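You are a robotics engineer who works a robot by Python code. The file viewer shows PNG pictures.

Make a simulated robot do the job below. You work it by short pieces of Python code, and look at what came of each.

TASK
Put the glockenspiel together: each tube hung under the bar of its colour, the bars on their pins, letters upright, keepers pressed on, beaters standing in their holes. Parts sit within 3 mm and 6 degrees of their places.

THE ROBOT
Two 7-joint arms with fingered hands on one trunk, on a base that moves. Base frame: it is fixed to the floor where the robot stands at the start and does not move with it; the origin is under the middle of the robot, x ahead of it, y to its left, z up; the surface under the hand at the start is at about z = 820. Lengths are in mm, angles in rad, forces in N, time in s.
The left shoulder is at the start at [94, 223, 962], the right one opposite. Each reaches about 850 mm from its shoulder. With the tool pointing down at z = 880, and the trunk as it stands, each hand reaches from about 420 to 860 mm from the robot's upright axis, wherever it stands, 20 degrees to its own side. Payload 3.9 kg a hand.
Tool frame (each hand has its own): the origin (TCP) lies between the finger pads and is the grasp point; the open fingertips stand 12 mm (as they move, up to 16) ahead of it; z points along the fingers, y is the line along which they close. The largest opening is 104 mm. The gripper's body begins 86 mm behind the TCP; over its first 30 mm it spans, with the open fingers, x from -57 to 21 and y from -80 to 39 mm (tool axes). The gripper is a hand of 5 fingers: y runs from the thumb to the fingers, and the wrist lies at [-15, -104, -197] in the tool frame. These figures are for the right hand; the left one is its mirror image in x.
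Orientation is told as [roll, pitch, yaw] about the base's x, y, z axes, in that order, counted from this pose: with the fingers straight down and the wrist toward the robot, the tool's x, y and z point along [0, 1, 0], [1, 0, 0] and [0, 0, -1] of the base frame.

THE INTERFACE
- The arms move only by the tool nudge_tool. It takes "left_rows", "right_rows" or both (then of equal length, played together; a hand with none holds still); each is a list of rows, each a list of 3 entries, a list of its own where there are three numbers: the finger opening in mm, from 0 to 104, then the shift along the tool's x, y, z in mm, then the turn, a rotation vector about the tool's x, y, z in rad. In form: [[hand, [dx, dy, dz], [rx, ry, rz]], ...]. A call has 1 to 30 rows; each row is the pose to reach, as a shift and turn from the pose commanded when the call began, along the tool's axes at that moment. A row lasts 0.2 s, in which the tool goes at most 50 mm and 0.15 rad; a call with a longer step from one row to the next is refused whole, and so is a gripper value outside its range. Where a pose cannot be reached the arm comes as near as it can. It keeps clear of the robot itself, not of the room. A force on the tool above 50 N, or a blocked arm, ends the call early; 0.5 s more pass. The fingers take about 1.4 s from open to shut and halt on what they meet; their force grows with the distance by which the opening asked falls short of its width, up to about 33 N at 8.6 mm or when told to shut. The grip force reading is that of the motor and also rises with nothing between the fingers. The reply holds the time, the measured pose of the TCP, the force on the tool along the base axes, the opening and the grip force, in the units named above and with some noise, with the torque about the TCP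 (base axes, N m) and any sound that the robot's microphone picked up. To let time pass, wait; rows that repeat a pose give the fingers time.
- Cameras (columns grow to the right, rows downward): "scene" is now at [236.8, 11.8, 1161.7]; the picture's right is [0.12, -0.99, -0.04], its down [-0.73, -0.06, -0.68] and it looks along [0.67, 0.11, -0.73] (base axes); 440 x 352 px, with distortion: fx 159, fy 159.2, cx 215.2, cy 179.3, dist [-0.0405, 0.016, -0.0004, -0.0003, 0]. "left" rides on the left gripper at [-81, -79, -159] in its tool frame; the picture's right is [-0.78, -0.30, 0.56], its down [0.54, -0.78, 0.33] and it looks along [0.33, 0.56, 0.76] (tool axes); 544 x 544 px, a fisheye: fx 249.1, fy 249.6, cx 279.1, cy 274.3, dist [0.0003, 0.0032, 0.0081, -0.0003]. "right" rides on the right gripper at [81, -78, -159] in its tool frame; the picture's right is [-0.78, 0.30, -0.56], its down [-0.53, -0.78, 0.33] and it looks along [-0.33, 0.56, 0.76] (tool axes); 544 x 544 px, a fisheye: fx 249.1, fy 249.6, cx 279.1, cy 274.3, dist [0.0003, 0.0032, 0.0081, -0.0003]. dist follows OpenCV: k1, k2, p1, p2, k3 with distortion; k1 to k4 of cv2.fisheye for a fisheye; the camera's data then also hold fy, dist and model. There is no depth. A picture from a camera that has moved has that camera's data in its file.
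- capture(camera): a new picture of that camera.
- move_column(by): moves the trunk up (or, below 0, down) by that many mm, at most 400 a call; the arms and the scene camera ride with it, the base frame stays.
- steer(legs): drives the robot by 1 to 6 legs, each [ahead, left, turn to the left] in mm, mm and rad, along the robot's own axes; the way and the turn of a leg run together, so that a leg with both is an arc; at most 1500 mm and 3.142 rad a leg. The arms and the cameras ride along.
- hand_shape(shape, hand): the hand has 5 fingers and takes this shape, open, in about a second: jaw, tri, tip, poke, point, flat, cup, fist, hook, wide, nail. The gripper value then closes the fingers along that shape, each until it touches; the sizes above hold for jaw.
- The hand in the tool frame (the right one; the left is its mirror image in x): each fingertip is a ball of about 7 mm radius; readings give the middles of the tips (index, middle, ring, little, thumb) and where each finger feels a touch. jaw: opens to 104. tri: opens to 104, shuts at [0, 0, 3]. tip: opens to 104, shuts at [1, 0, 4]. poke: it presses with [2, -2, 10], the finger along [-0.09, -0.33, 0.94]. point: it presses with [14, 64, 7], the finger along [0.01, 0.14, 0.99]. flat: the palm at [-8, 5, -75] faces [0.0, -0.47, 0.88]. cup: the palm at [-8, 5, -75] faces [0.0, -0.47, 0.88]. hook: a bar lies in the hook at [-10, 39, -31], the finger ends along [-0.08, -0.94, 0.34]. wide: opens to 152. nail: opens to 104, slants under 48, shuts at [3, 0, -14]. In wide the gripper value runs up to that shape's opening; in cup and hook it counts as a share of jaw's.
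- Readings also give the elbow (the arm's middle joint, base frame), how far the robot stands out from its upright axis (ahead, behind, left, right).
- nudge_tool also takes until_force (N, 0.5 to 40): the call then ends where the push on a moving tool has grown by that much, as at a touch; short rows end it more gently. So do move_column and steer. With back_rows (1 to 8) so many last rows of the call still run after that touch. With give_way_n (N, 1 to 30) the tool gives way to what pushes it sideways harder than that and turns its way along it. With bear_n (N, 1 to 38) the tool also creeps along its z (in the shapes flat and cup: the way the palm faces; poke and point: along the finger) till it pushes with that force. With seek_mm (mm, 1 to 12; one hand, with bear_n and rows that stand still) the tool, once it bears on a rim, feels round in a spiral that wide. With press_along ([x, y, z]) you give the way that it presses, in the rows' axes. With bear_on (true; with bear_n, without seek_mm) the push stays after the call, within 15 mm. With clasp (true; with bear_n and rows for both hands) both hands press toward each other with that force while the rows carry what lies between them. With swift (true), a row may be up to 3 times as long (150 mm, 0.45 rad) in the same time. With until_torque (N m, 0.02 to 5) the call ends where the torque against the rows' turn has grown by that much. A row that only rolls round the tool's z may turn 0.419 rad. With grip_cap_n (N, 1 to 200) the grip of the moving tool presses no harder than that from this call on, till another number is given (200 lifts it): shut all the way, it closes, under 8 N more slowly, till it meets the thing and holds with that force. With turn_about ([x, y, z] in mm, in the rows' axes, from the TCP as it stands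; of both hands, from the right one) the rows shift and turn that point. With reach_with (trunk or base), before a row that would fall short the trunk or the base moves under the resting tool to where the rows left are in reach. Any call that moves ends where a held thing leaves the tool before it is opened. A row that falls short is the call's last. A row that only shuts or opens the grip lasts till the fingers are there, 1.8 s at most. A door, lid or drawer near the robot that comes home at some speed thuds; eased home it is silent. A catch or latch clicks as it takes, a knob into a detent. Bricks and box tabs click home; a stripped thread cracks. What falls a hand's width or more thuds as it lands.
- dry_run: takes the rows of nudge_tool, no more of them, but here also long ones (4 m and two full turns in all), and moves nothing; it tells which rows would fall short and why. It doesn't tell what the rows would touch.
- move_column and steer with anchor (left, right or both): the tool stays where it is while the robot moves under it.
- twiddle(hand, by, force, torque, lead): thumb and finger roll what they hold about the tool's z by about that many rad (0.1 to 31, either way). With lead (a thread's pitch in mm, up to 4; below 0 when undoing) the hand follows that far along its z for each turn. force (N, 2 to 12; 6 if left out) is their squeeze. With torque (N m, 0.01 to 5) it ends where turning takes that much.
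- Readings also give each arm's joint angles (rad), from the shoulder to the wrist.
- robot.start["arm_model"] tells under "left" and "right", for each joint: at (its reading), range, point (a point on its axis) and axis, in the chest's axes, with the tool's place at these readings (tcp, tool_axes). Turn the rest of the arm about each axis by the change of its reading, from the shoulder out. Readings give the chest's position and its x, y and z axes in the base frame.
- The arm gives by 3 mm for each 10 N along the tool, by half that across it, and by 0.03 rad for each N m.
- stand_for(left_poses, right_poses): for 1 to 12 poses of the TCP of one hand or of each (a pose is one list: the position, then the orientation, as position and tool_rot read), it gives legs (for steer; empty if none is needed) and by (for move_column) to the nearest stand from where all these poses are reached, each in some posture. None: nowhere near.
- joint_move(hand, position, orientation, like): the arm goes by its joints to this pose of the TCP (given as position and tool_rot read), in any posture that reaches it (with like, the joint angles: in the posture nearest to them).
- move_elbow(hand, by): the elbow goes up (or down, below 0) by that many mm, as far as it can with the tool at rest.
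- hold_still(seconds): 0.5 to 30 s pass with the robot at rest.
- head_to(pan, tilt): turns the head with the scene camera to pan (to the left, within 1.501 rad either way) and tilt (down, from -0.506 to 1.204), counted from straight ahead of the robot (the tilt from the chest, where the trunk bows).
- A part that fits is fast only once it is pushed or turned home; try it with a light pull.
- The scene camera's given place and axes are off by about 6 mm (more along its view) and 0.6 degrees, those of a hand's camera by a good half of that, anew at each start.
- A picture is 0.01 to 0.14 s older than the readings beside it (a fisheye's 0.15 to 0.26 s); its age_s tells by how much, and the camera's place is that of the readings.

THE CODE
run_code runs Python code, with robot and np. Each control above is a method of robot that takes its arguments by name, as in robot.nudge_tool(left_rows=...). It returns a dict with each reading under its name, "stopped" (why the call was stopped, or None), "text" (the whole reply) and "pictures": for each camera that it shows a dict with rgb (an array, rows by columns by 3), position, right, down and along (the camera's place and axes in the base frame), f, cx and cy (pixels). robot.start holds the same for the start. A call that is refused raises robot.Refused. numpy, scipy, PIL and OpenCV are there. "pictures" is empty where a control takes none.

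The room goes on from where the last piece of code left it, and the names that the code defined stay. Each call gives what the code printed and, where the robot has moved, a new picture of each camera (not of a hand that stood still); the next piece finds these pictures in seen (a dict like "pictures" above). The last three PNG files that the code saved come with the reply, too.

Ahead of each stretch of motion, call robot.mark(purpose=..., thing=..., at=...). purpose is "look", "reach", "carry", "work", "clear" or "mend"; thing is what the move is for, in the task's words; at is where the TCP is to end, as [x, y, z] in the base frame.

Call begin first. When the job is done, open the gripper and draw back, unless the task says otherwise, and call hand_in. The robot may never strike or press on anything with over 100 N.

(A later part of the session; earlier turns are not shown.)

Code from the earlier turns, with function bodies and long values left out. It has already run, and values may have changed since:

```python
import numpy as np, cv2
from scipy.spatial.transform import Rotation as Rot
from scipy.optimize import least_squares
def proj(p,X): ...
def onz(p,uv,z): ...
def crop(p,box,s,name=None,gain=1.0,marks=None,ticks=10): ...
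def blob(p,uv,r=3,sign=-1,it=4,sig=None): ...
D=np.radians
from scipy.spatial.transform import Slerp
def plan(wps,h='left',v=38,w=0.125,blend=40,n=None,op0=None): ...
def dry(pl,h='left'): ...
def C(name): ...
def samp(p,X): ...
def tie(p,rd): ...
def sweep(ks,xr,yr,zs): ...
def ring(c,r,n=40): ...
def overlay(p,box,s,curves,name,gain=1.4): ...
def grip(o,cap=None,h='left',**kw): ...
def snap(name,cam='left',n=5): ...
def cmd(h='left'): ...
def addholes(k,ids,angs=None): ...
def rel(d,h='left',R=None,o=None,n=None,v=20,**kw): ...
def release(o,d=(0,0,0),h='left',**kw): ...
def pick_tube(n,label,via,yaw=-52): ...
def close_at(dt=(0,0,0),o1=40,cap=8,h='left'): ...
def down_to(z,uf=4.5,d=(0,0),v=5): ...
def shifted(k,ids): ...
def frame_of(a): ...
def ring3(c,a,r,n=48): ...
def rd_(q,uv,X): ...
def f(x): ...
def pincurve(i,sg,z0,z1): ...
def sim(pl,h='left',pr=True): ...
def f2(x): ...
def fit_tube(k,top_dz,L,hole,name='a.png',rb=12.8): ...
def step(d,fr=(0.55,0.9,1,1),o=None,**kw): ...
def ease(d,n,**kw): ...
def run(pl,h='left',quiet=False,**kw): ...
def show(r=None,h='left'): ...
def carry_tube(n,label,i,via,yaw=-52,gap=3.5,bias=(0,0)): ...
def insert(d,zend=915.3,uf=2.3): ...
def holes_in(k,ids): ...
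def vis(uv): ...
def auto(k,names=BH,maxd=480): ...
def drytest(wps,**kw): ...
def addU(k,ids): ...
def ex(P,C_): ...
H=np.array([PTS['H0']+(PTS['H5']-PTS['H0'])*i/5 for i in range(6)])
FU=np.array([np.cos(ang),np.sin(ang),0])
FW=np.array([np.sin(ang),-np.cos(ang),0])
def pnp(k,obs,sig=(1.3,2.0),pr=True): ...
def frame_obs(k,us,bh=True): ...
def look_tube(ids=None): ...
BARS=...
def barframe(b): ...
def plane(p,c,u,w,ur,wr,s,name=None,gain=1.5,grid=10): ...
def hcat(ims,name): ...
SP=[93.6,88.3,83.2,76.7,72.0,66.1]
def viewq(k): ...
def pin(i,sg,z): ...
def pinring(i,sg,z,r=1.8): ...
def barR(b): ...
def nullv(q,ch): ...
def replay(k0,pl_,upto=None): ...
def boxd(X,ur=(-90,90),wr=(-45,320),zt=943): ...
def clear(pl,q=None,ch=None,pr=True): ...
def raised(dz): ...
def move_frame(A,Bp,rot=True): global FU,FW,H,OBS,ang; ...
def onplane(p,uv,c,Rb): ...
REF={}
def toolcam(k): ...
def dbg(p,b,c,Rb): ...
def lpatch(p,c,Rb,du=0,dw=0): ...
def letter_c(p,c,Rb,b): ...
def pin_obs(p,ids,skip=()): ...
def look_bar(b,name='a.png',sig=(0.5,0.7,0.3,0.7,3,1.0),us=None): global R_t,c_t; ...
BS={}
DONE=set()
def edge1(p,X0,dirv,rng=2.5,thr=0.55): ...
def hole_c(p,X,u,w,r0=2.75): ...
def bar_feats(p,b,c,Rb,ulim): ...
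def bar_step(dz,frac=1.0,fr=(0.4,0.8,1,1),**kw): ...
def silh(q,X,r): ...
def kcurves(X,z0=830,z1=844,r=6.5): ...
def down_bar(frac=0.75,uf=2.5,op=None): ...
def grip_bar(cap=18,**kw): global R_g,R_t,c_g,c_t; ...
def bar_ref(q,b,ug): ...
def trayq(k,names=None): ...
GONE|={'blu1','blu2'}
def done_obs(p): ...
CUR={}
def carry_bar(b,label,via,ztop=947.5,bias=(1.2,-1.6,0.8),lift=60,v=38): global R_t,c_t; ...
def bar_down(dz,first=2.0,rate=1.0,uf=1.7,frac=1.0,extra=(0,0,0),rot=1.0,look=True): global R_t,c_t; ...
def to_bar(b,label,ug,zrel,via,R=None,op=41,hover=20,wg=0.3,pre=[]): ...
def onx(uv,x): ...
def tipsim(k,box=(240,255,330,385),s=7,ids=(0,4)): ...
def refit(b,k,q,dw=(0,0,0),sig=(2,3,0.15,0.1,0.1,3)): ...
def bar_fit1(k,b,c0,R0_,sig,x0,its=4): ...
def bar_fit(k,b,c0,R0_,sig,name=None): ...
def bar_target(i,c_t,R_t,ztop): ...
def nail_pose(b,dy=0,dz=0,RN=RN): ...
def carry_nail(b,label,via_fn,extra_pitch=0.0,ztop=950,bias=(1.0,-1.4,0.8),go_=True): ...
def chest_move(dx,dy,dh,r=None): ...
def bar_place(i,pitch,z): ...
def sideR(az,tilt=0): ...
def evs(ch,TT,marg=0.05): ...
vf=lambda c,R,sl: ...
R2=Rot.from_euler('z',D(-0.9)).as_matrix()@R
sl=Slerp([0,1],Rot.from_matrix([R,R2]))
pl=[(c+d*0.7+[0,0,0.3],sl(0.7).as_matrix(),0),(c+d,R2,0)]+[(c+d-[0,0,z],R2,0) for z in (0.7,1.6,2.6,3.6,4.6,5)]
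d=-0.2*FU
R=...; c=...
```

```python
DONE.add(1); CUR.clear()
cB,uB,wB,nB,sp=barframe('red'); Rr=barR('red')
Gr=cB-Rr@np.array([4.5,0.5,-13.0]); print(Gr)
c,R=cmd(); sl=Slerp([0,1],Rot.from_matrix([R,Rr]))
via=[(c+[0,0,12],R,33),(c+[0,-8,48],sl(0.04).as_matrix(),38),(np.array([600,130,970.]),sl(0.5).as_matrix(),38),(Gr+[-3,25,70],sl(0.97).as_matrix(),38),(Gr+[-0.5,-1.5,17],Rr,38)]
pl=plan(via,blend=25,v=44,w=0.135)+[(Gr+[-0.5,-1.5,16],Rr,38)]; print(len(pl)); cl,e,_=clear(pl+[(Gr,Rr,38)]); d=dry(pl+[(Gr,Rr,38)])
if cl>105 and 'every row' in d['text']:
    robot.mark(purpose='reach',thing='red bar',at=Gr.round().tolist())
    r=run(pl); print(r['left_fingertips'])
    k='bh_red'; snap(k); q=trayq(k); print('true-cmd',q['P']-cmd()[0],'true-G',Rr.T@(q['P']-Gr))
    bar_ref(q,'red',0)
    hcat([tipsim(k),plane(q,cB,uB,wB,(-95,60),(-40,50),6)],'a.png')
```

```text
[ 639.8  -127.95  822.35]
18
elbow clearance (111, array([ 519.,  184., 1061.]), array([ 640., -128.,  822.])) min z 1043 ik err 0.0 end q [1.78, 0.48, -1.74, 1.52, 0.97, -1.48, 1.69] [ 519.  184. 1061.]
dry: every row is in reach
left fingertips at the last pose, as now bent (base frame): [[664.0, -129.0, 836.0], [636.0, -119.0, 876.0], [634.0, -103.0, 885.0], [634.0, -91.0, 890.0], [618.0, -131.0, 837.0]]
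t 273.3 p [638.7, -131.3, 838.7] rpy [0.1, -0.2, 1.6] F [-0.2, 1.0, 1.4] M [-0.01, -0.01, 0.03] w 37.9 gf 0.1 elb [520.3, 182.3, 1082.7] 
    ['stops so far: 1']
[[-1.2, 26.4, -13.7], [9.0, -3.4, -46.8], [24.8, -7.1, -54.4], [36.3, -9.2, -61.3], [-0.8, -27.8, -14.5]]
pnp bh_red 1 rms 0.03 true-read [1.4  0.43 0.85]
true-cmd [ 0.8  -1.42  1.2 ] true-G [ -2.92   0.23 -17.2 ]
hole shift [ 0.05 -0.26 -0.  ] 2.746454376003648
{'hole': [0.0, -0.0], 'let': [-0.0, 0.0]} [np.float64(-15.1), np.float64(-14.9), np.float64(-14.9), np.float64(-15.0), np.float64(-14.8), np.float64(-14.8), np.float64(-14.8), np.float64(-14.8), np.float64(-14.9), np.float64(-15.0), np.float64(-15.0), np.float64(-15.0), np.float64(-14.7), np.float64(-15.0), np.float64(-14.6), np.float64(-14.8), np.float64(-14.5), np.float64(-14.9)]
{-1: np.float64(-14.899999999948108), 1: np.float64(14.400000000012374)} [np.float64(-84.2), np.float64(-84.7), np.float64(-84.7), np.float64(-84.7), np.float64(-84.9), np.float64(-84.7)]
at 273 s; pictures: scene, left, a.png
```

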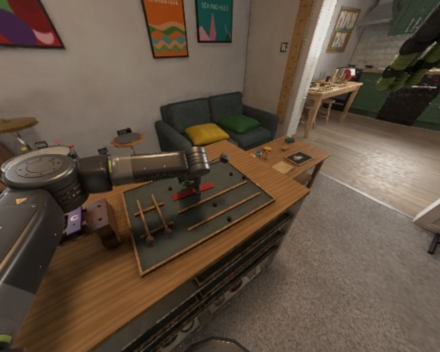

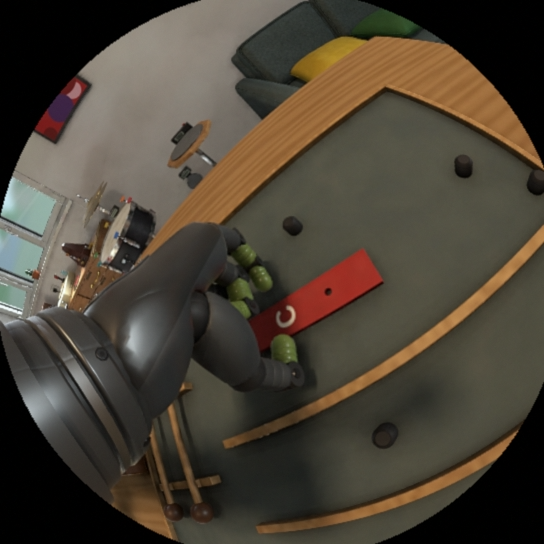

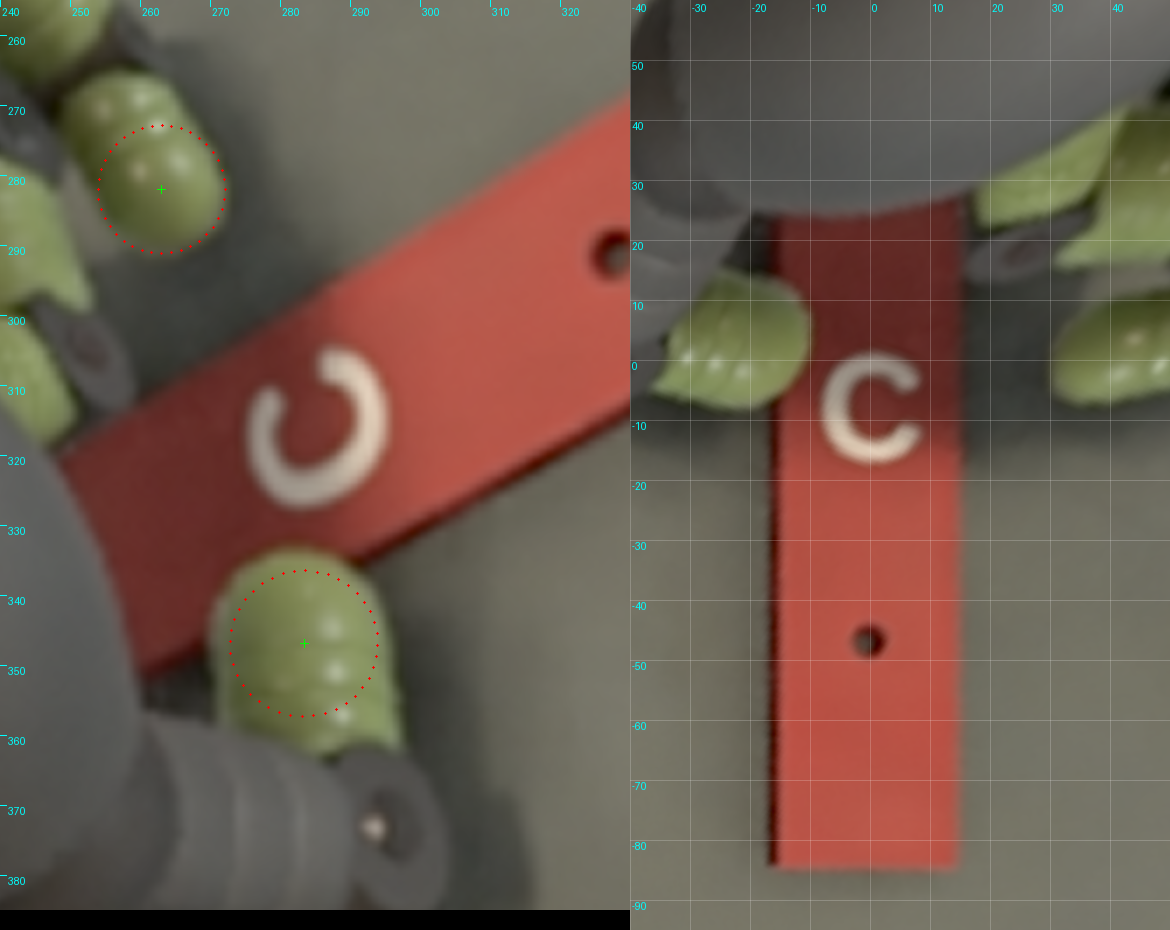

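```python
c,R=cmd(); d=Gr-q['P']
r=run([(c+d*[0.95*min(1,2*f),0.95*min(1,2*f),f],R,38) for f in (0.25,0.55,0.8,0.93,0.97)],until_force=2.5)
c,R=cmd(); r=run([(c,R,38)]*2,bear_n=2.2); print(r['left_fingertips'])
k='n5'; snap(k); q=trayq(k); print('true-G',Rr.T@(q['P']-Gr))
c2,R2=q['R'].T@(cB-q['P']),q['R'].T@Rr; print(c2)
hcat([tipsim(k),dbg(toolcam(k),'red',c2,R2)],'a.png')
```

```text
t 274.6 p [639.4, -127.2, 822.2] rpy [0.1, -0.2, 1.6] F [-0.6, -0.2, 0.3] M [0.03, -0.02, -0.01] w 37.9 gf 0.0 elb [517.3, 187.5, 1073.6] 
    ['left_touch: [[-5.7, 23.2, -6.5], -, -, -, -]', 'stops so far: 1']
t 275.3 p [639.3, -127.3, 821.8] rpy [0.0, -0.2, 1.7] F [0.8, 0.4, 2.4] M [0.0, -0.04, 0.07] w 38.2 gf 0.1 elb [517.3, 187.5, 1073.6] 
    ['left_mean force: [0.18, -0.09, 0.66]', 'left_touch: [[-5.3, 21.8, -7.7], -, -, -, -]', 'stops so far: 1']
[[-1.2, 26.4, -13.7], [9.0, -3.4, -46.8], [24.8, -7.1, -54.4], [36.3, -9.2, -61.3], [-0.8, -27.8, -14.5]]
pnp n5 1 rms 0.03 true-read [0.78 1.93 1.09]
true-G [ 2.57  0.35 -0.54]
[  1.93   0.21 -12.46]
at 275 s; pictures: scene, left, a.png
```

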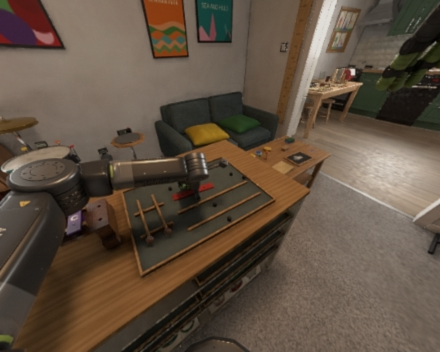

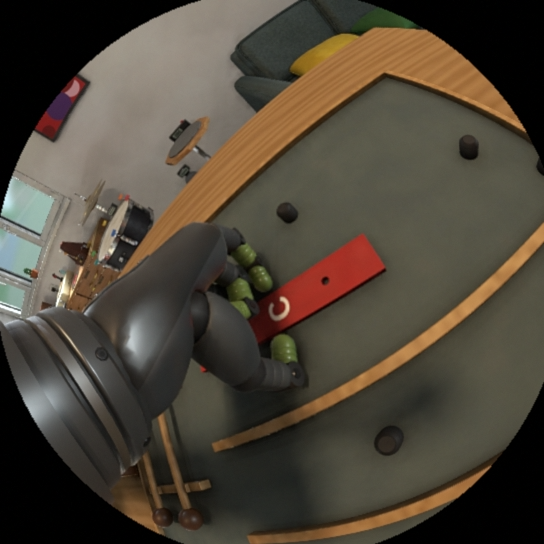

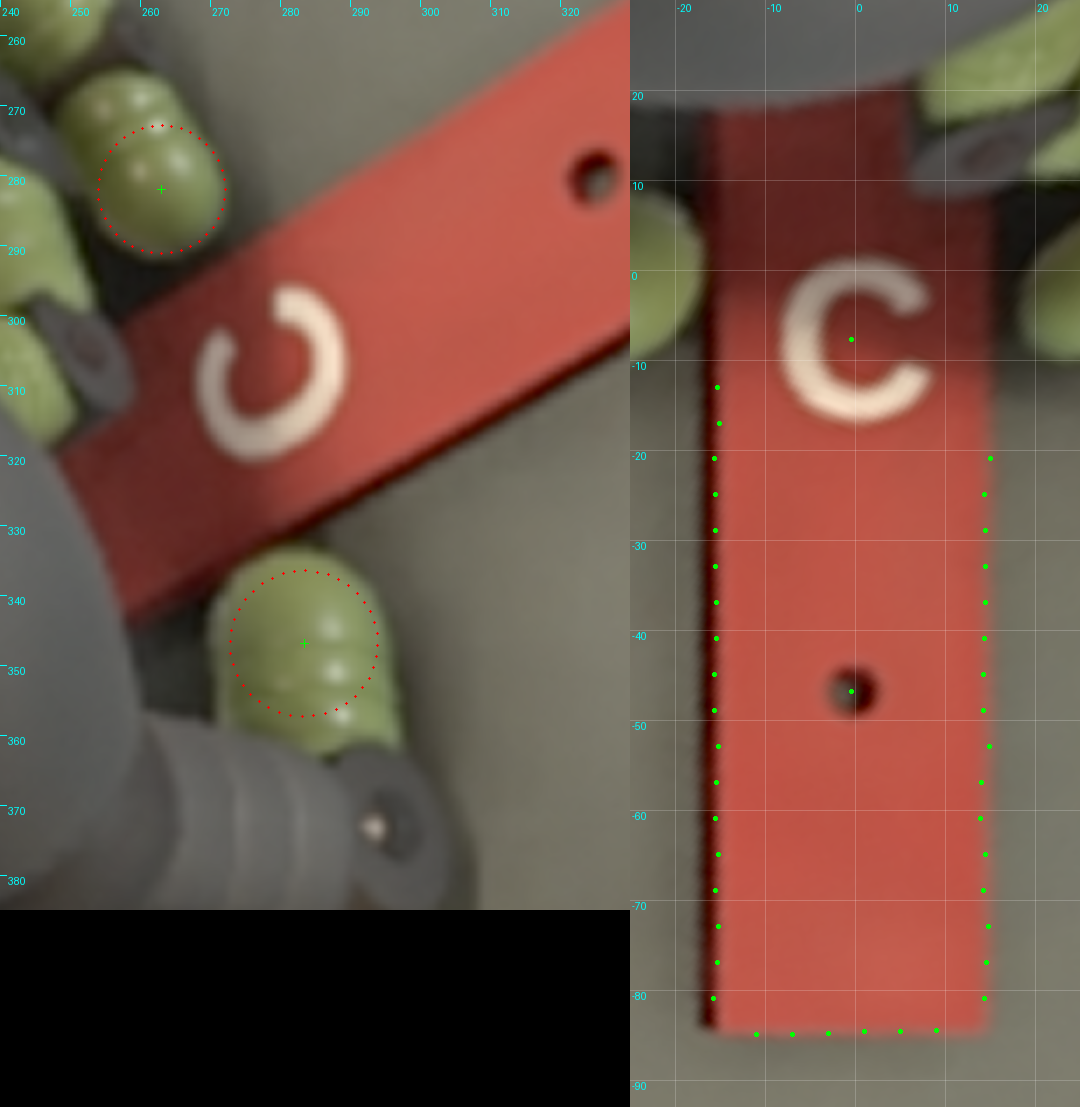

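```python
c,R=cmd(); t=c-2.3*uB
r=run([(t,R,38),(t,R,38),(t,R,0),(t,R,0),(t,R,0),(t,R,0),(t,R,0)],bear_n=2.2,grip_cap_n=6); print(r['left_fingertips'])
k='n6'; snap(k)
c_g,R_g=bar_fit(k,'red',c2+[2,-0.5,-0.5],R2,[2,3,1.0,2,1,3])
if r['left_grip_force']>2.5:
    GONE.update(BARS['red'][:2]); c,R=cmd()
    robot.mark(purpose='carry',thing='red bar',at=bar_target(0,c_g,R_g,926)[0].round().tolist())
    r=run(([(c,R,0)] if r['left_grip_force']<5 else [])+[(c+[0,0,z],R,0) for z in (8,16,24,30,30)]); print(r['left_fingertips'])
    k='n7'; snap(k); c_t,R_t=bar_fit(k,'red',c_g+[0,0,2],Rot.from_euler('y',D(6)).as_matrix()@R_g,[1,2,1.5,3,6,3])
    hcat([tipsim(k),dbg(toolcam(k),'red',c_t,R_t)],'a.png')
```

```text
t 277.6 p [639.9, -128.4, 820.9] rpy [0.0, -0.2, 1.6] F [1.6, 0.9, 2.7] M [0.02, -0.02, -0.01] w 26.1 gf 5.8 elb [519.2, 181.8, 1070.9] 
    ['left_mean force: [0.09, 0.64, 2.26]', 'left_touch: [[-1.2, 15.6, -9.9], -, -, -, [-0.3, -14.8, -10.6]]', 'stops so far: 1']
[[-2.2, 19.7, -14.1], [9.0, -3.4, -56.7], [25.7, -6.1, -63.9], [36.3, -7.1, -69.3], [-2.5, -21.1, -14.6]]
bar n6 change [ 0.12 -0.31 -0.48 -0.6   0.01 -0.11] cost 2.7 c [  4.05  -0.63 -13.44] rot [-0.36  0.01  0.13]
t 278.8 p [639.9, -128.9, 850.8] rpy [0.0, -0.2, 1.6] F [-0.7, -0.4, -1.2] M [0.0, -0.01, -0.02] w 25.1 gf 5.4 elb [518.5, 184.7, 1084.4] 
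    ['left_touch: [[-1.0, 15.6, -9.8], -, -, -, [-0.1, -15.3, -9.1]]', 'stops so far: 1']
[[-1.4, 19.4, -13.0], [8.9, -1.3, -59.5], [24.8, -5.0, -64.7], [37.1, -6.1, -70.0], [-3.4, -20.7, -15.4]]
bar n7 change [-0.45 -0.2  -0.78 -1.65 -4.71 -1.83] cost 3.8 c [  3.8   -0.9  -12.23] rot [-1.91  1.31 -1.78]
at 279 s; pictures: scene, left, a.png
```

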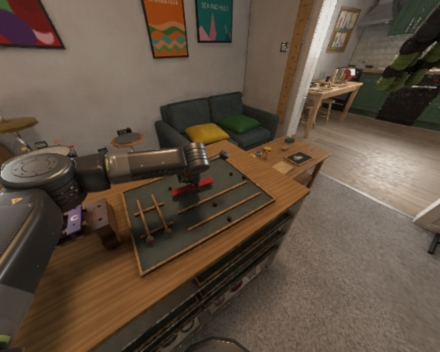

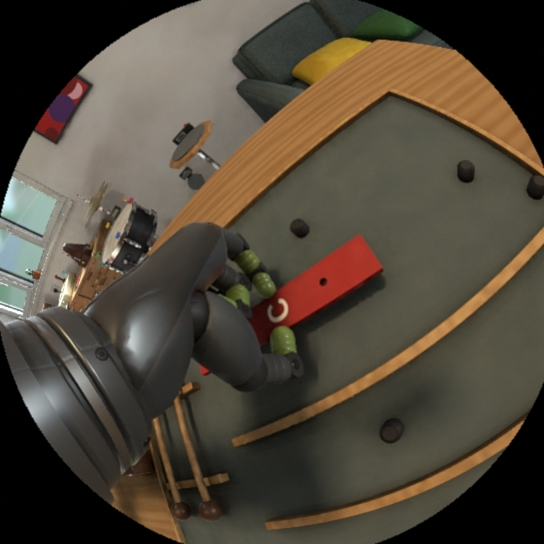

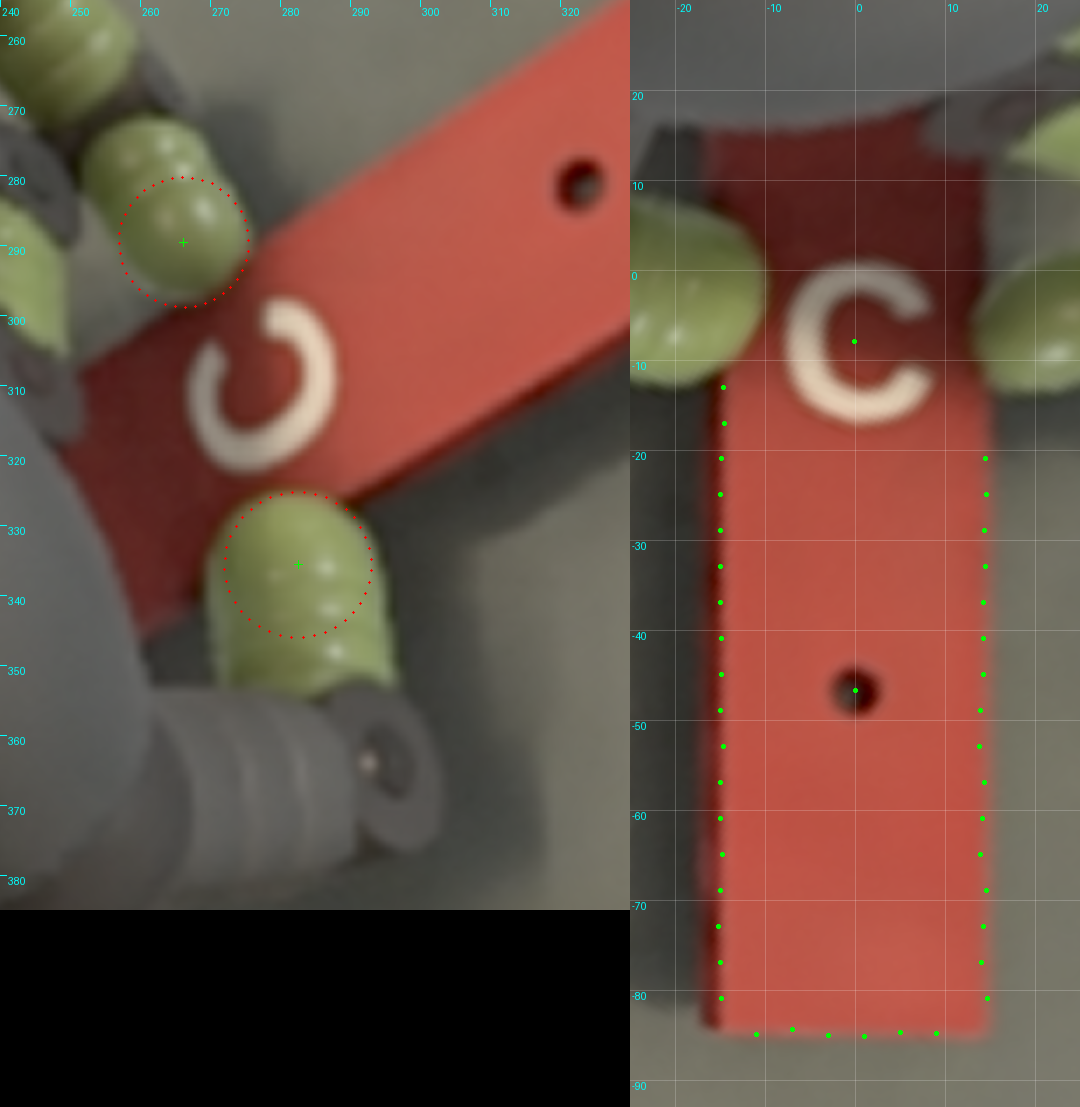

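```python
c_g,R_g=c_t,R_t
vf=lambda c,R,sl:[(c+[0,15,50],sl(0.06).as_matrix(),0),(np.array([625,40,965.]),sl(0.36).as_matrix(),0),(np.array([595,260,975.]),sl(0.75).as_matrix(),0)]
q=carry_nail('red','red bar',vf,2.0,ztop=950,bias=(-0.3,-0.8,0.5))
if isinstance(q,dict): dbg(toolcam('o_red'),'red',c_t,R_t).save('b.png'); print('ztop',BS['ztop'])
```

```text
21 [558.34 468.74 938.5 ]
elbow clearance (137, array([ 289.,  539., 1014.]), array([558., 469., 915.])) min z 1014 ik err 0.0 end q [2.16, 1.92, -1.58, 1.35, 2.01, -1.86, -1.28] [ 289.  539. 1014.]
dry: every row is in reach
left fingertips at the last pose, as now bent (base frame): [[560.0, 449.0, 926.0], [571.0, 472.0, 972.0], [587.0, 476.0, 977.0], [599.0, 478.0, 981.0], [555.0, 489.0, 929.0]]
t 283.9 p [560.5, 467.6, 936.4] rpy [-3.3, 0.5, -84.1] F [0.0, -0.3, -1.4] M [0.01, 0.0, 0.01] w 24.3 gf 6.3 elb [287.6, 539.8, 1037.7] 
    ['left_touch: [[-0.1, 14.2, -9.3], -, -, -, [0.4, -16.1, -8.8]]', 'stops so far: 1']
[[-2.1, 18.6, -13.9], [8.9, -1.3, -59.5], [24.6, -4.0, -65.1], [36.9, -4.5, -69.8], [-2.6, -21.2, -13.9]]
pnp o_red 2 rms 0.12 true-read [0.27 0.44 0.06]
bar o_red change [ 1.4   0.85  2.73 -6.75  1.59  1.58] cost 10.1 c [ 5.14 -0.34 -9.47] rot [-8.69  2.77 -0.25]
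far  pin-hole: u -2.98 w -4.24 z -3.50
near pin-hole: u -3.02 w -1.81 z -12.83
dP [-3.29  2.11 -0.06] dR [ 2.13 -0.31  1.48] true-cmd [ 2.43 -0.7  -2.05]
ztop 945.6182406690915
at 284 s; pictures: scene, left, a.png, b.png
```

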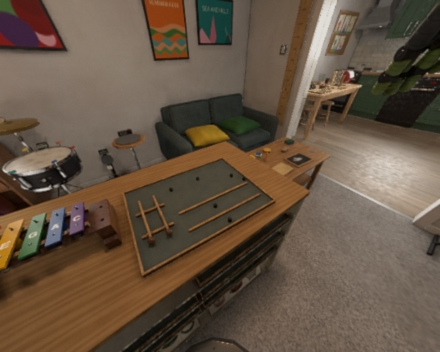

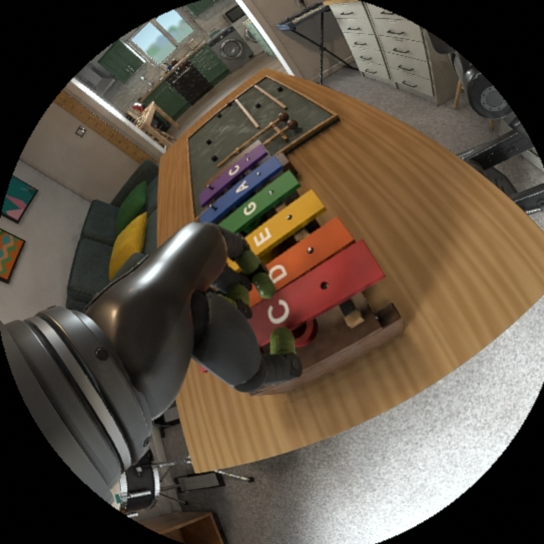

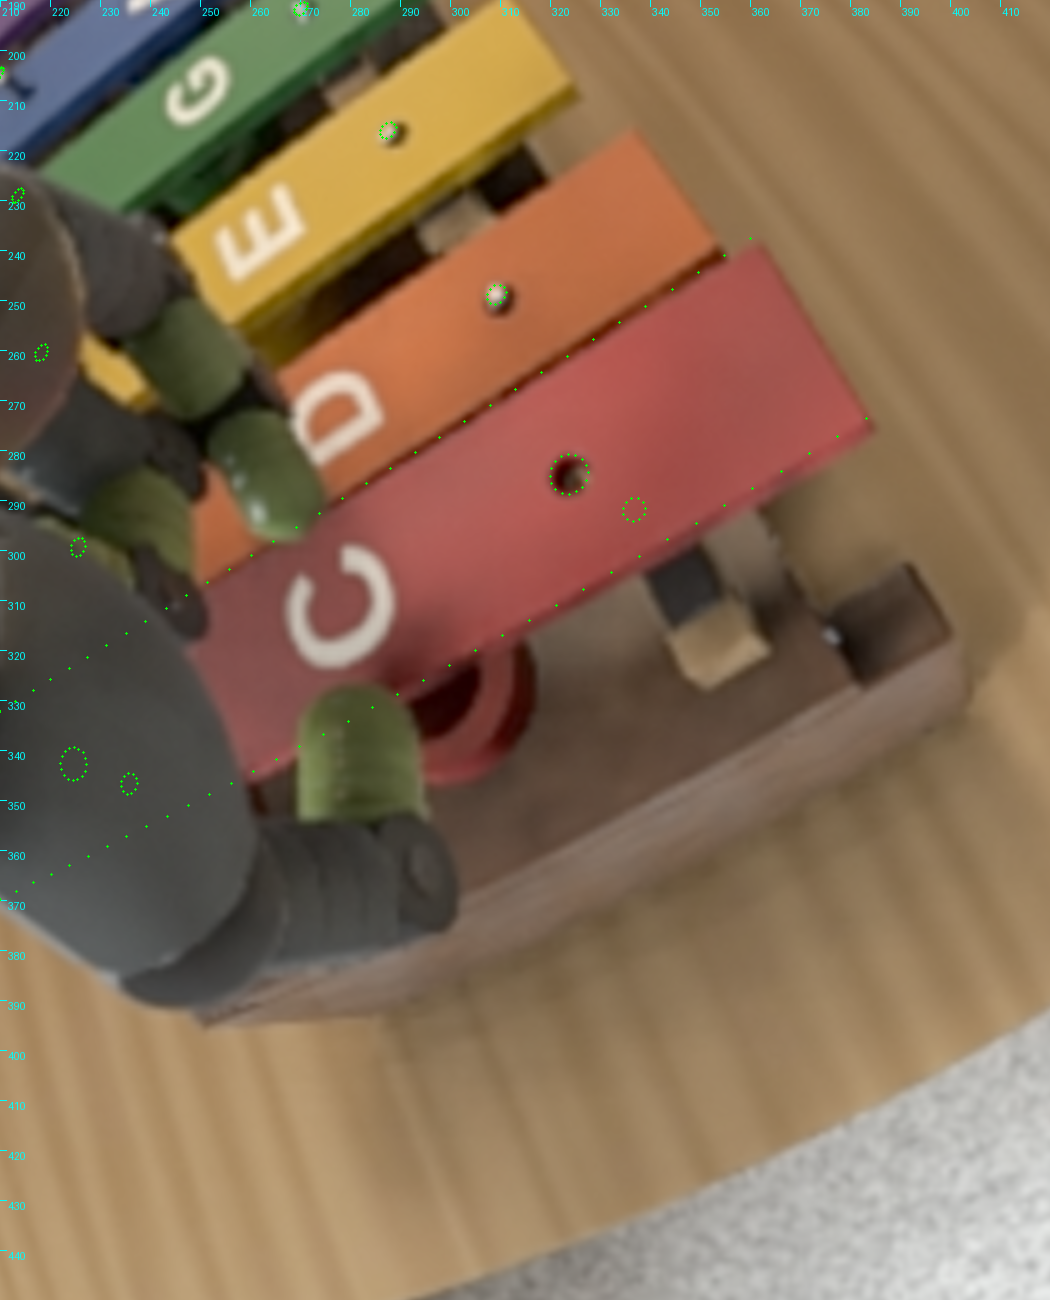

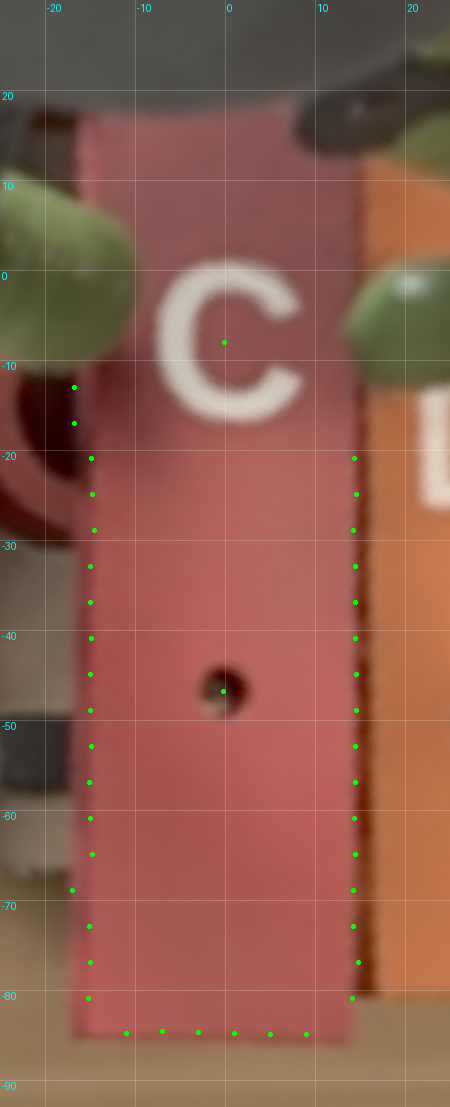

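```python
p=C('o_red'); pt=toolcam('o_red')
hcat([crop(p,(190,350,225,390),14,None,1.4),crop(p,(335,225,400,300),10,None,1.4)],'a.png')
hcat([crop(p,(320,285,410,345),8,None,1.5),crop(C('o_org'),(325,305,415,395),8,None,1.5)],'b.png')
```

```text
at 284 s; pictures: a.png, b.png
```

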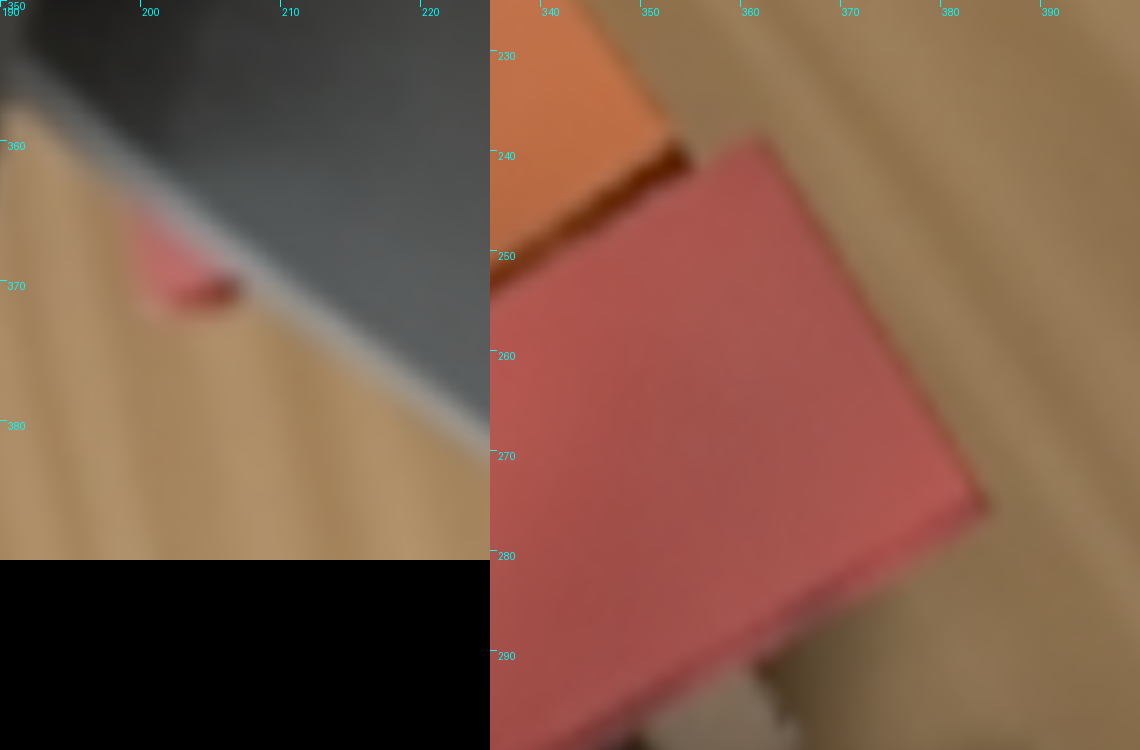

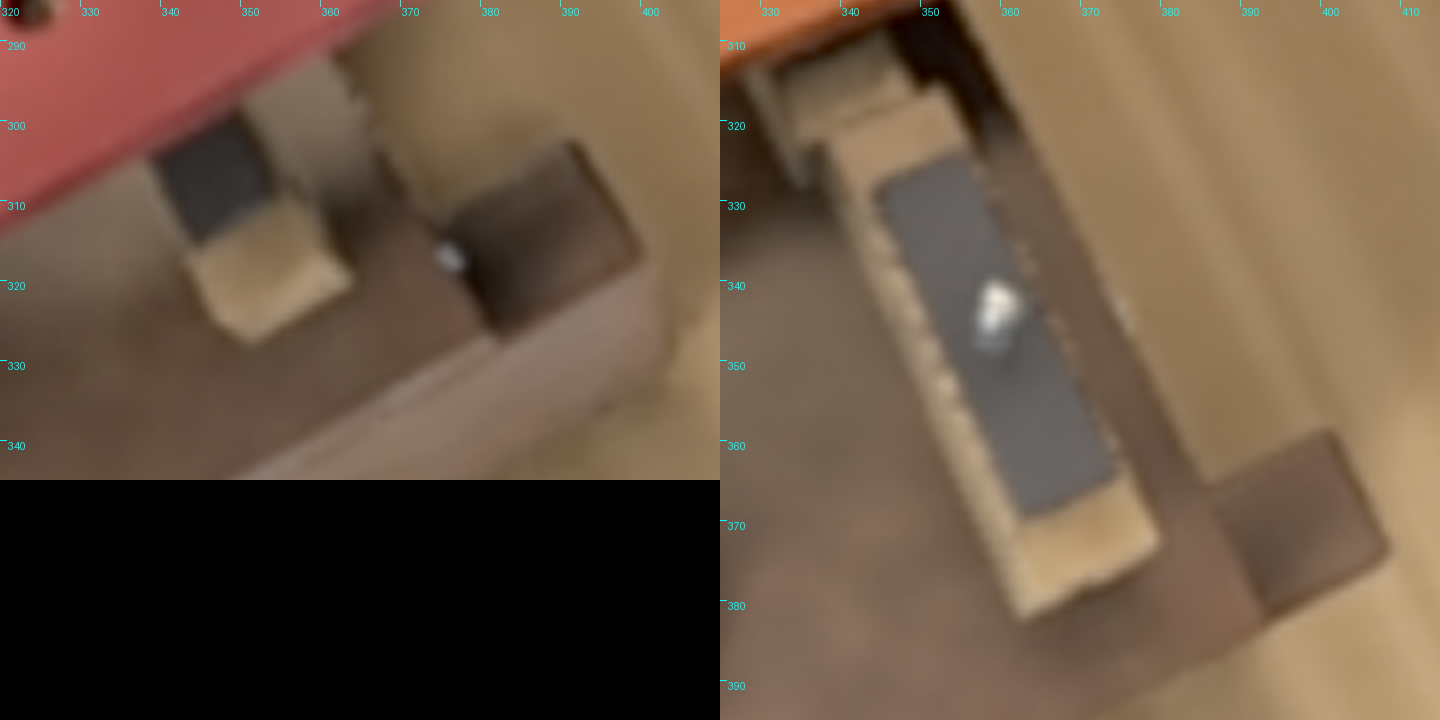

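```python
qo=BS_q_org=None
ob=pin_obs(C('o_org'),[0]); CUR['b']=None; ob+=done_obs(C('o_org')); qo=pnp('o_org',ob); ob=pin_obs(qo,[0])+done_obs(qo); qo=pnp('o_org',ob); CUR['b']='red'
LM={'pad_fl':onz(qo,np.array([362.8,370.0]),921),'pad_nl':onz(qo,np.array([374.8,364.0]),921),'foot1':onz(qo,np.array([401,358.5]),904.7),'foot2':onz(qo,np.array([409,373.7]),904.7)}
for n,X in LM.items(): print(n,round((X-pin(0,-1,0))@FU,1),round((X-pin(0,-1,0))@FW,1),proj(BS['q'],X))
def near_obs(p,ids,tol=2.5):
    ob=[]
    for i in ids:
        X=pin(i,-1,927.3)+0.25*FU+0.28*FW; uv=proj(p,X); d=np.linalg.norm(X-p['position'])
        g=p['rgb'].astype(np.float32)[...,2]; pp=dict(p); pp['rgb']=np.stack([g]*3,-1) if i<3 else p['rgb']
        u2=blob(pp,uv,3.5*p['f']/d,sign=1,it=6); print(i,(u2-uv).round(2),end='; ')
        if np.linalg.norm(u2-uv)<tol: ob.append((X,u2,0.35))
    print(); return ob
near_obs(qo,[1,2,3,4]);
ob=near_obs(BS['q'],[1,2,3,4,5])+[(LM['pad_fl'],np.array([344.8,316.0]),0.5),(LM['pad_nl'],np.array([354.5,309.8]),0.5),(LM['foot1'],np.array([391.5,302.5]),0.6),(LM['foot2'],np.array([400,317.]),0.6)]
q=pnp('o_red',ob); print([(proj(q,o[0])-o[1]).round(1).tolist() for o in ob])
corner=lambda c,Rb:c+Rb[:,0]*85-Rb[:,1]*15
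print(proj(toolcam('n7'),corner(c_g,R_g)),proj(toolcam('o_red'),corner(c_t,R_t)))
hcat([crop(C('n7'),(190,350,225,390),14,None,1.4),crop(p,(190,350,225,390),14,None,1.4)],'a.png')
```

```text
pnp o_org 7 rms 0.28 true-read [ 0.48 -0.25  0.75]
pnp o_org 7 rms 0.28 true-read [ 0.49 -0.25  0.74]
pad_fl 4.8 -16.7 [343.61 315.83]
pad_nl -4.5 -16.4 [354.1  309.12]
foot1 -28.6 -20.1 [387.07 301.66]
foot2 -29.0 -33.5 [396.06 315.64]
1 [ 0.2  -0.17]; 2 [-0.14 -0.1 ]; 3 [-0.18  0.55]; 4 [-0.24 -0.23]; 
1 [ 0.04 -0.15]; 2 [0.1  0.45]; 3 [-0.03  0.16]; 4 [0.34 0.1 ]; 5 [0.44 0.52]; 
pnp o_red 9 rms 1.08 true-read [ 0.84 -0.69 -0.8 ]
[[0.5, 0.5], [0.3, -0.3], [0.3, -0.0], [-0.2, 0.0], [-0.3, -0.4], [-0.3, 0.6], [0.5, 0.1], [-3.3, -0.2], [-2.8, -0.6]]
[199.9  376.66] [200.25 374.52]
at 284 s; pictures: a.png
```

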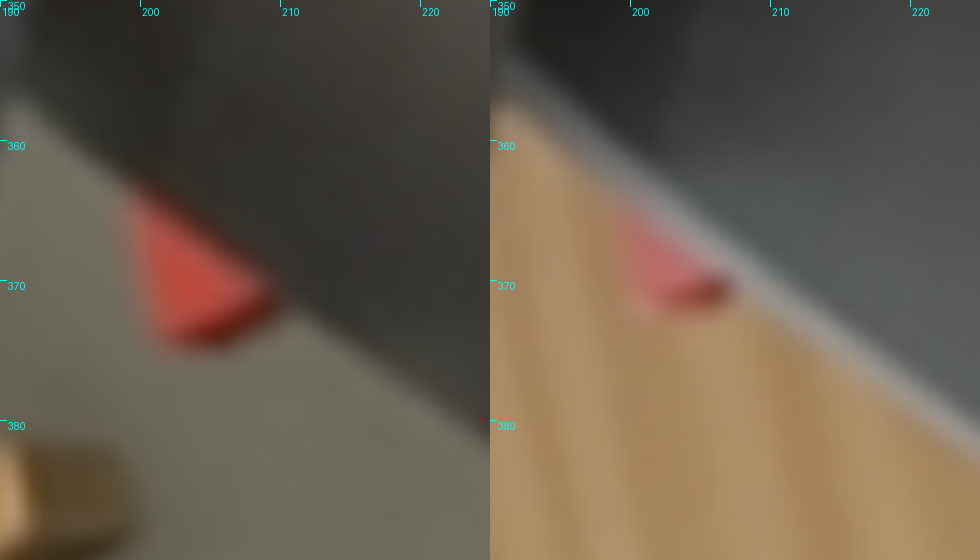

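```python
def redn(p,X):
    a=samp(p,X[None])[0]; return np.clip((a[:,0]-a[:,1])/(a.sum(1)+1),-1,1)
def half_edge(p,X0,dv,rng=4):
    t=np.arange(-rng,rng+.01,0.1); v=redn(p,X0+np.outer(t,dv)); vi=v[8:25].max(); vo=v[-6:].mean(); j=np.where(v>(vi+vo)/2)[0].max(); return t[j]
def far_feats(p,c,Rb):
    u,w,n=Rb.T; o={}
    t=half_edge(p,c+u*85-w*11.5,u); o['fe']=c+u*(85+t)-w*11.5
    t=half_edge(p,c+u*82-w*15+n*0,-w,3.5); o['fs']=c+u*82-w*(15+t)
    return {k:proj(p,v) for k,v in o.items()}
p5=toolcam('n5'); c5,R5=bar_fit('n5','red',c2,R2,[2,2,0.15,0.1,0.1,2]); F5=far_feats(p5,c5,R5); RF={k:onplane(p5,v,c5,R5) for k,v in F5.items()}; print(RF)
def red_fit(k,c0,R0_,sig):
    p=toolcam(k); x=np.zeros(6); piv=c0+R0_[:,2]*2.5; b='red'
    def ps(x): dR=Rot.from_rotvec(np.radians(x[3:])).as_matrix(); return dR@(c0-piv)+piv+x[:3],dR@R0_
    for it in range(4):
        c,Rb=ps(x); F=bar_feats(p,b,c,Rb,REF[b]['ulim']); FF=far_feats(p,c,Rb)
        def f(x):
            c,Rb=ps(x); r_=[]
            for kk,v in F.items():
                if kk not in REF[b]: continue
                e=(onplane(p,v[1],c,Rb)-REF[b][kk])/v[2]
                r_+=list(e) if isinstance(kk,str) else [e[1] if kk[0]=='s' else e[0]]
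            r_+=[(onplane(p,FF['fe'],c,Rb)-RF['fe'])[0]/0.5,(onplane(p,FF['fs'],c,Rb)-RF['fs'])[1]/0.35]
            return np.concatenate([r_,x/np.array(sig)])
        s=least_squares(f,x,loss='soft_l1' if it==0 else 'cauchy'); x=s.x
    c,Rb=ps(x); print('red',k,'cost %.1f'%s.cost,'c',c,'rot',np.degrees(Rot.from_matrix(Rb).as_rotvec()),'far res',s.fun[-8:-6]); return c,Rb
def pins_off(q,c_t,R_t,i):
    cw=q['P']+q['R']@c_t; Rw=q['R']@R_t; out=[]
    for sg in (1,-1):
        hb=cw+sg*Rw[:,0]*SP[i]/2+Rw[:,2]*4.7; d=pin(i,sg,937 if sg>0 else 928.6)-hb; out.append(d)
        print('far ' if sg>0 else 'near','pin-hole: u %.2f w %.2f z %.2f'%(d@FU,d@FW,d[2]))
    BS.update(q=q,far=out[0],near=out[1],ztop=cw[2]); return out
q=pnp('o_red',ob[:-2])
for c0,R0_,sg in [(c_t,R_t,[1,1,1,3,4,2]),(c_g+[0,0,1],R_g,[0.5,0.7,1,2,4,2])]:
    ca,Ra=red_fit('o_red',c0,R0_,sg); pins_off(q,ca,Ra,0)
dbg(pt,'red',ca,Ra).save('b.png')
```

```text
bar n5 change [ 0.1  -0.45 -0.1  -0.02 -0.01 -0.03] cost 5.9 c [  2.03  -0.24 -12.55] rot [ 0.22 -0.01  0.21]
{'fe': array([ 85.1, -11.5]), 'fs': array([ 82. , -15.4])}
pnp o_red 7 rms 0.32 true-read [0.43 0.1  0.09]
red o_red cost 8.1 c [ 5.21  0.   -9.19] rot [-8.43  1.98  0.3 ] far res [-0.18  1.06]
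far  pin-hole: u -3.05 w -5.44 z -2.63
near pin-hole: u -3.14 w -1.98 z -13.18
red o_red cost 11.3 c [ 5.15 -0.23 -9.32] rot [-7.96  1.82  0.18] far res [-0.15  1.94]
far  pin-hole: u -2.99 w -5.09 z -2.62
near pin-hole: u -3.08 w -1.79 z -13.44
at 284 s; pictures: b.png
```

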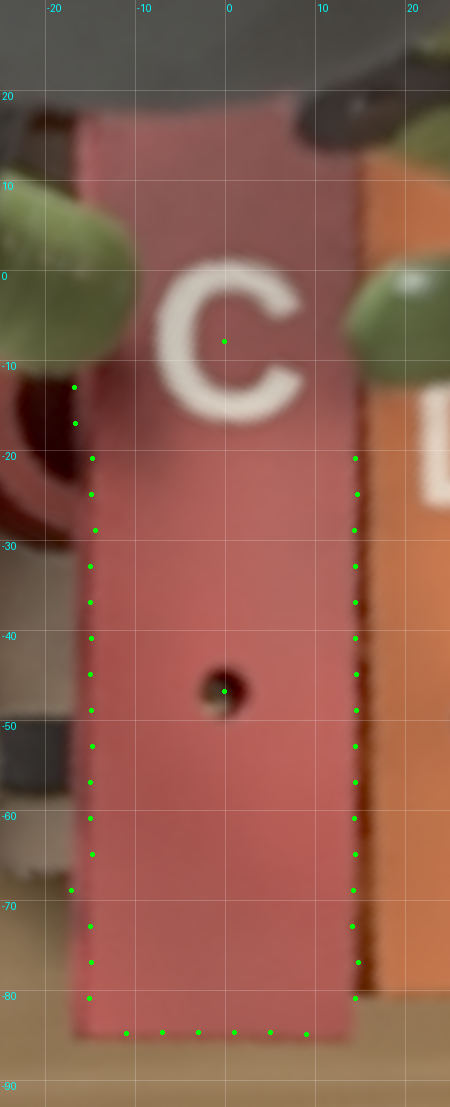

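```python
for k in ['n7','o_red']:
    for sg in ([0.08,1,0.4,1,4,2],[0.08,1,1.5,0.5,4,2]):
        ca,Ra=red_fit(k,c_g+[0,-0.3,0.3],R_g,sg)
        if k=='o_red': pins_off(q,ca,Ra,0)
hcat([dbg(toolcam('n7'),'red',c_g,R_g),dbg(pt,'red',ca,Ra)],'b.png')
```

```text
red n7 cost 3.5 c [  3.87  -0.71 -11.88] rot [-1.34 -0.33 -0.93] far res [-0.27  0.02]
red n7 cost 3.6 c [  3.88  -0.66 -11.8 ] rot [-1.63 -0.18 -1.  ] far res [-0.33  0.09]
red o_red cost 16.1 c [  3.89  -1.43 -11.86] rot [-2.86 -0.08  1.18] far res [0.25 0.22]
far  pin-hole: u -1.67 w -4.35 z -3.68
near pin-hole: u -1.97 w 0.75 z -17.57
red o_red cost 16.5 c [  3.9   -1.62 -12.09] rot [-2.25 -0.32  1.25] far res [0.33 0.41]
far  pin-hole: u -1.67 w -4.17 z -3.70
near pin-hole: u -2.00 w 1.04 z -18.00
at 284 s; pictures: b.png
```

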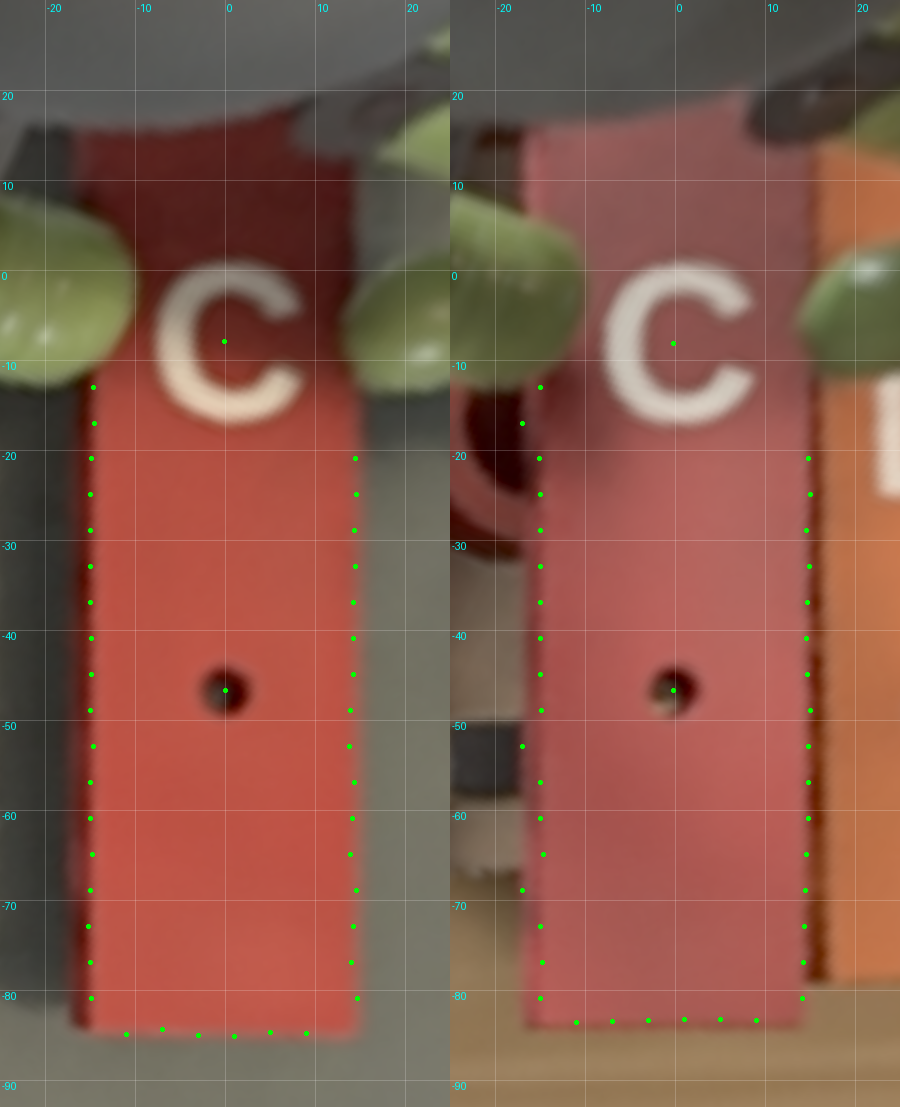

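```python
c1,R1=red_fit('o_red',c_t,R_t,[1,1,1,3,4,2]); cm=(c1+ca)/2; Rm=Slerp([0,1],Rot.from_matrix([R1,Ra]))(0.5).as_matrix(); pins_off(q,cm,Rm,0)
c_t,R_t=cm,Rm
Rw=Rot.from_rotvec(-FW*D(-6.5)*-1).as_matrix()
Rw=np.stack([FU,FW,[0,0,-1.]],1)@Rot.from_euler('y',D(6.5)).as_matrix()@Rot.from_euler('x',D(-2.5)).as_matrix(); print(Rw.round(3))
Rt=Rw@R_t.T; cw=H[0]*[1,1,0]+[0,0,943]-Rw[:,2]*[1,1,0]*2.5; Pt=cw-Rt@c_t
c,R=cmd(); dR=Rt@q['R'].T; d=Pt-q['P']; print(d,np.degrees(Rot.from_matrix(dR).as_rotvec()))
sl=Slerp([0,1],Rot.from_matrix([R,dR@R]))
pl=[(c+d*[f,f,g],sl(f).as_matrix(),0) for f,g in ((0.35,0),(0.75,0.2),(1,0.7),(1,1),(1,1))]
r=run(pl,until_force=2); print(r['left_fingertips'])
def look_red(name='a.png',sig=(0.3,0.7,0.6,1.5,4,2)):
    global c_t,R_t
    k='o_red'; snap(k); p=C(k); q=pnp(k,near_obs(p,[1,2,3,4],3.5),pr=False); q=pnp(k,near_obs(q,[1,2,3,4,5],1.5)+[o for o in done_obs(q) if o[0][2]>930])
    c_t,R_t=red_fit(k,c_t,R_t,sig); pins_off(q,c_t,R_t,0); print('true-cmd',q['P']-cmd()[0],'ztop',BS['ztop'])
    cw=q['P']+q['R']@c_t; Rw=q['R']@R_t; i=0
    cv=[ring3(cw+sg*Rw[:,0]*SP[i]/2,Rw[:,2]+[1e-3,0,0],2.75,16) for sg in (1,-1)]+[[cw+Rw[:,0]*a+Rw[:,1]*s*15 for a in np.linspace(-85,85,40)] for s in (1,-1)]
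    cv+=[pinring(j,sg,z) for j in range(6) for sg,z in ((1,935.7),(-1,927.3))]+[[LM['pad_fl'],LM['pad_nl']]]
    overlay(q,(190,190,410,400),5,cv,name); dbg(toolcam(k),'red',c_t,R_t).save('b.png'); return q
q=look_red()
```

```text
red o_red cost 8.1 c [ 5.21  0.   -9.19] rot [-8.43  1.98  0.3 ] far res [-0.18  1.06]
far  pin-hole: u -2.37 w -4.83 z -3.17
near pin-hole: u -2.56 w -0.45 z -15.57
[[ 0.98  0.13  0.12]
 [ 0.14 -0.99 -0.03]
 [ 0.11  0.04 -0.99]]
[-1.59  2.36 -4.55] [ 3.41 -8.62  2.77]
t 285.1 p [557.6, 471.1, 932.4] rpy [5.6, 2.3, -81.0] F [-0.3, 0.5, -1.2] M [-0.01, -0.02, 0.0] w 24.3 gf 6.3 elb [254.6, 548.6, 1025.9] 
    ['left_touch: [[0.0, 14.3, -9.4], -, -, -, [0.8, -15.9, -8.2]]', 'stops so far: 1']
[[-2.1, 18.6, -13.9], [8.9, -1.3, -59.5], [24.6, -4.0, -65.1], [36.9, -4.5, -69.8], [-2.6, -21.2, -13.9]]
1 [1.65 0.93]; 2 [1.18 1.58]; 3 [1.26 0.71]; 4 [ 1.25 -0.7 ]; 
1 [ 0.09 -0.11]; 2 [-0.18  0.79]; 3 [0.05 0.13]; 4 [ 0.18 -1.15]; 5 [-0.14 -1.08]; 
pnp o_red 5 rms 0.49 true-read [ 0.93 -1.47  0.22]
red o_red cost 22.4 c [ 5.03 -0.18 -9.57] rot [-7.96  1.62  0.6 ] far res [-0.12  0.41]
far  pin-hole: u 0.33 w -0.81 z -6.90
near pin-hole: u -0.42 w -1.48 z -3.49
true-cmd [ 1.79 -1.47 -1.33] ztop 942.6368601266996
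at 285 s; pictures: scene, left, a.png, b.png
```

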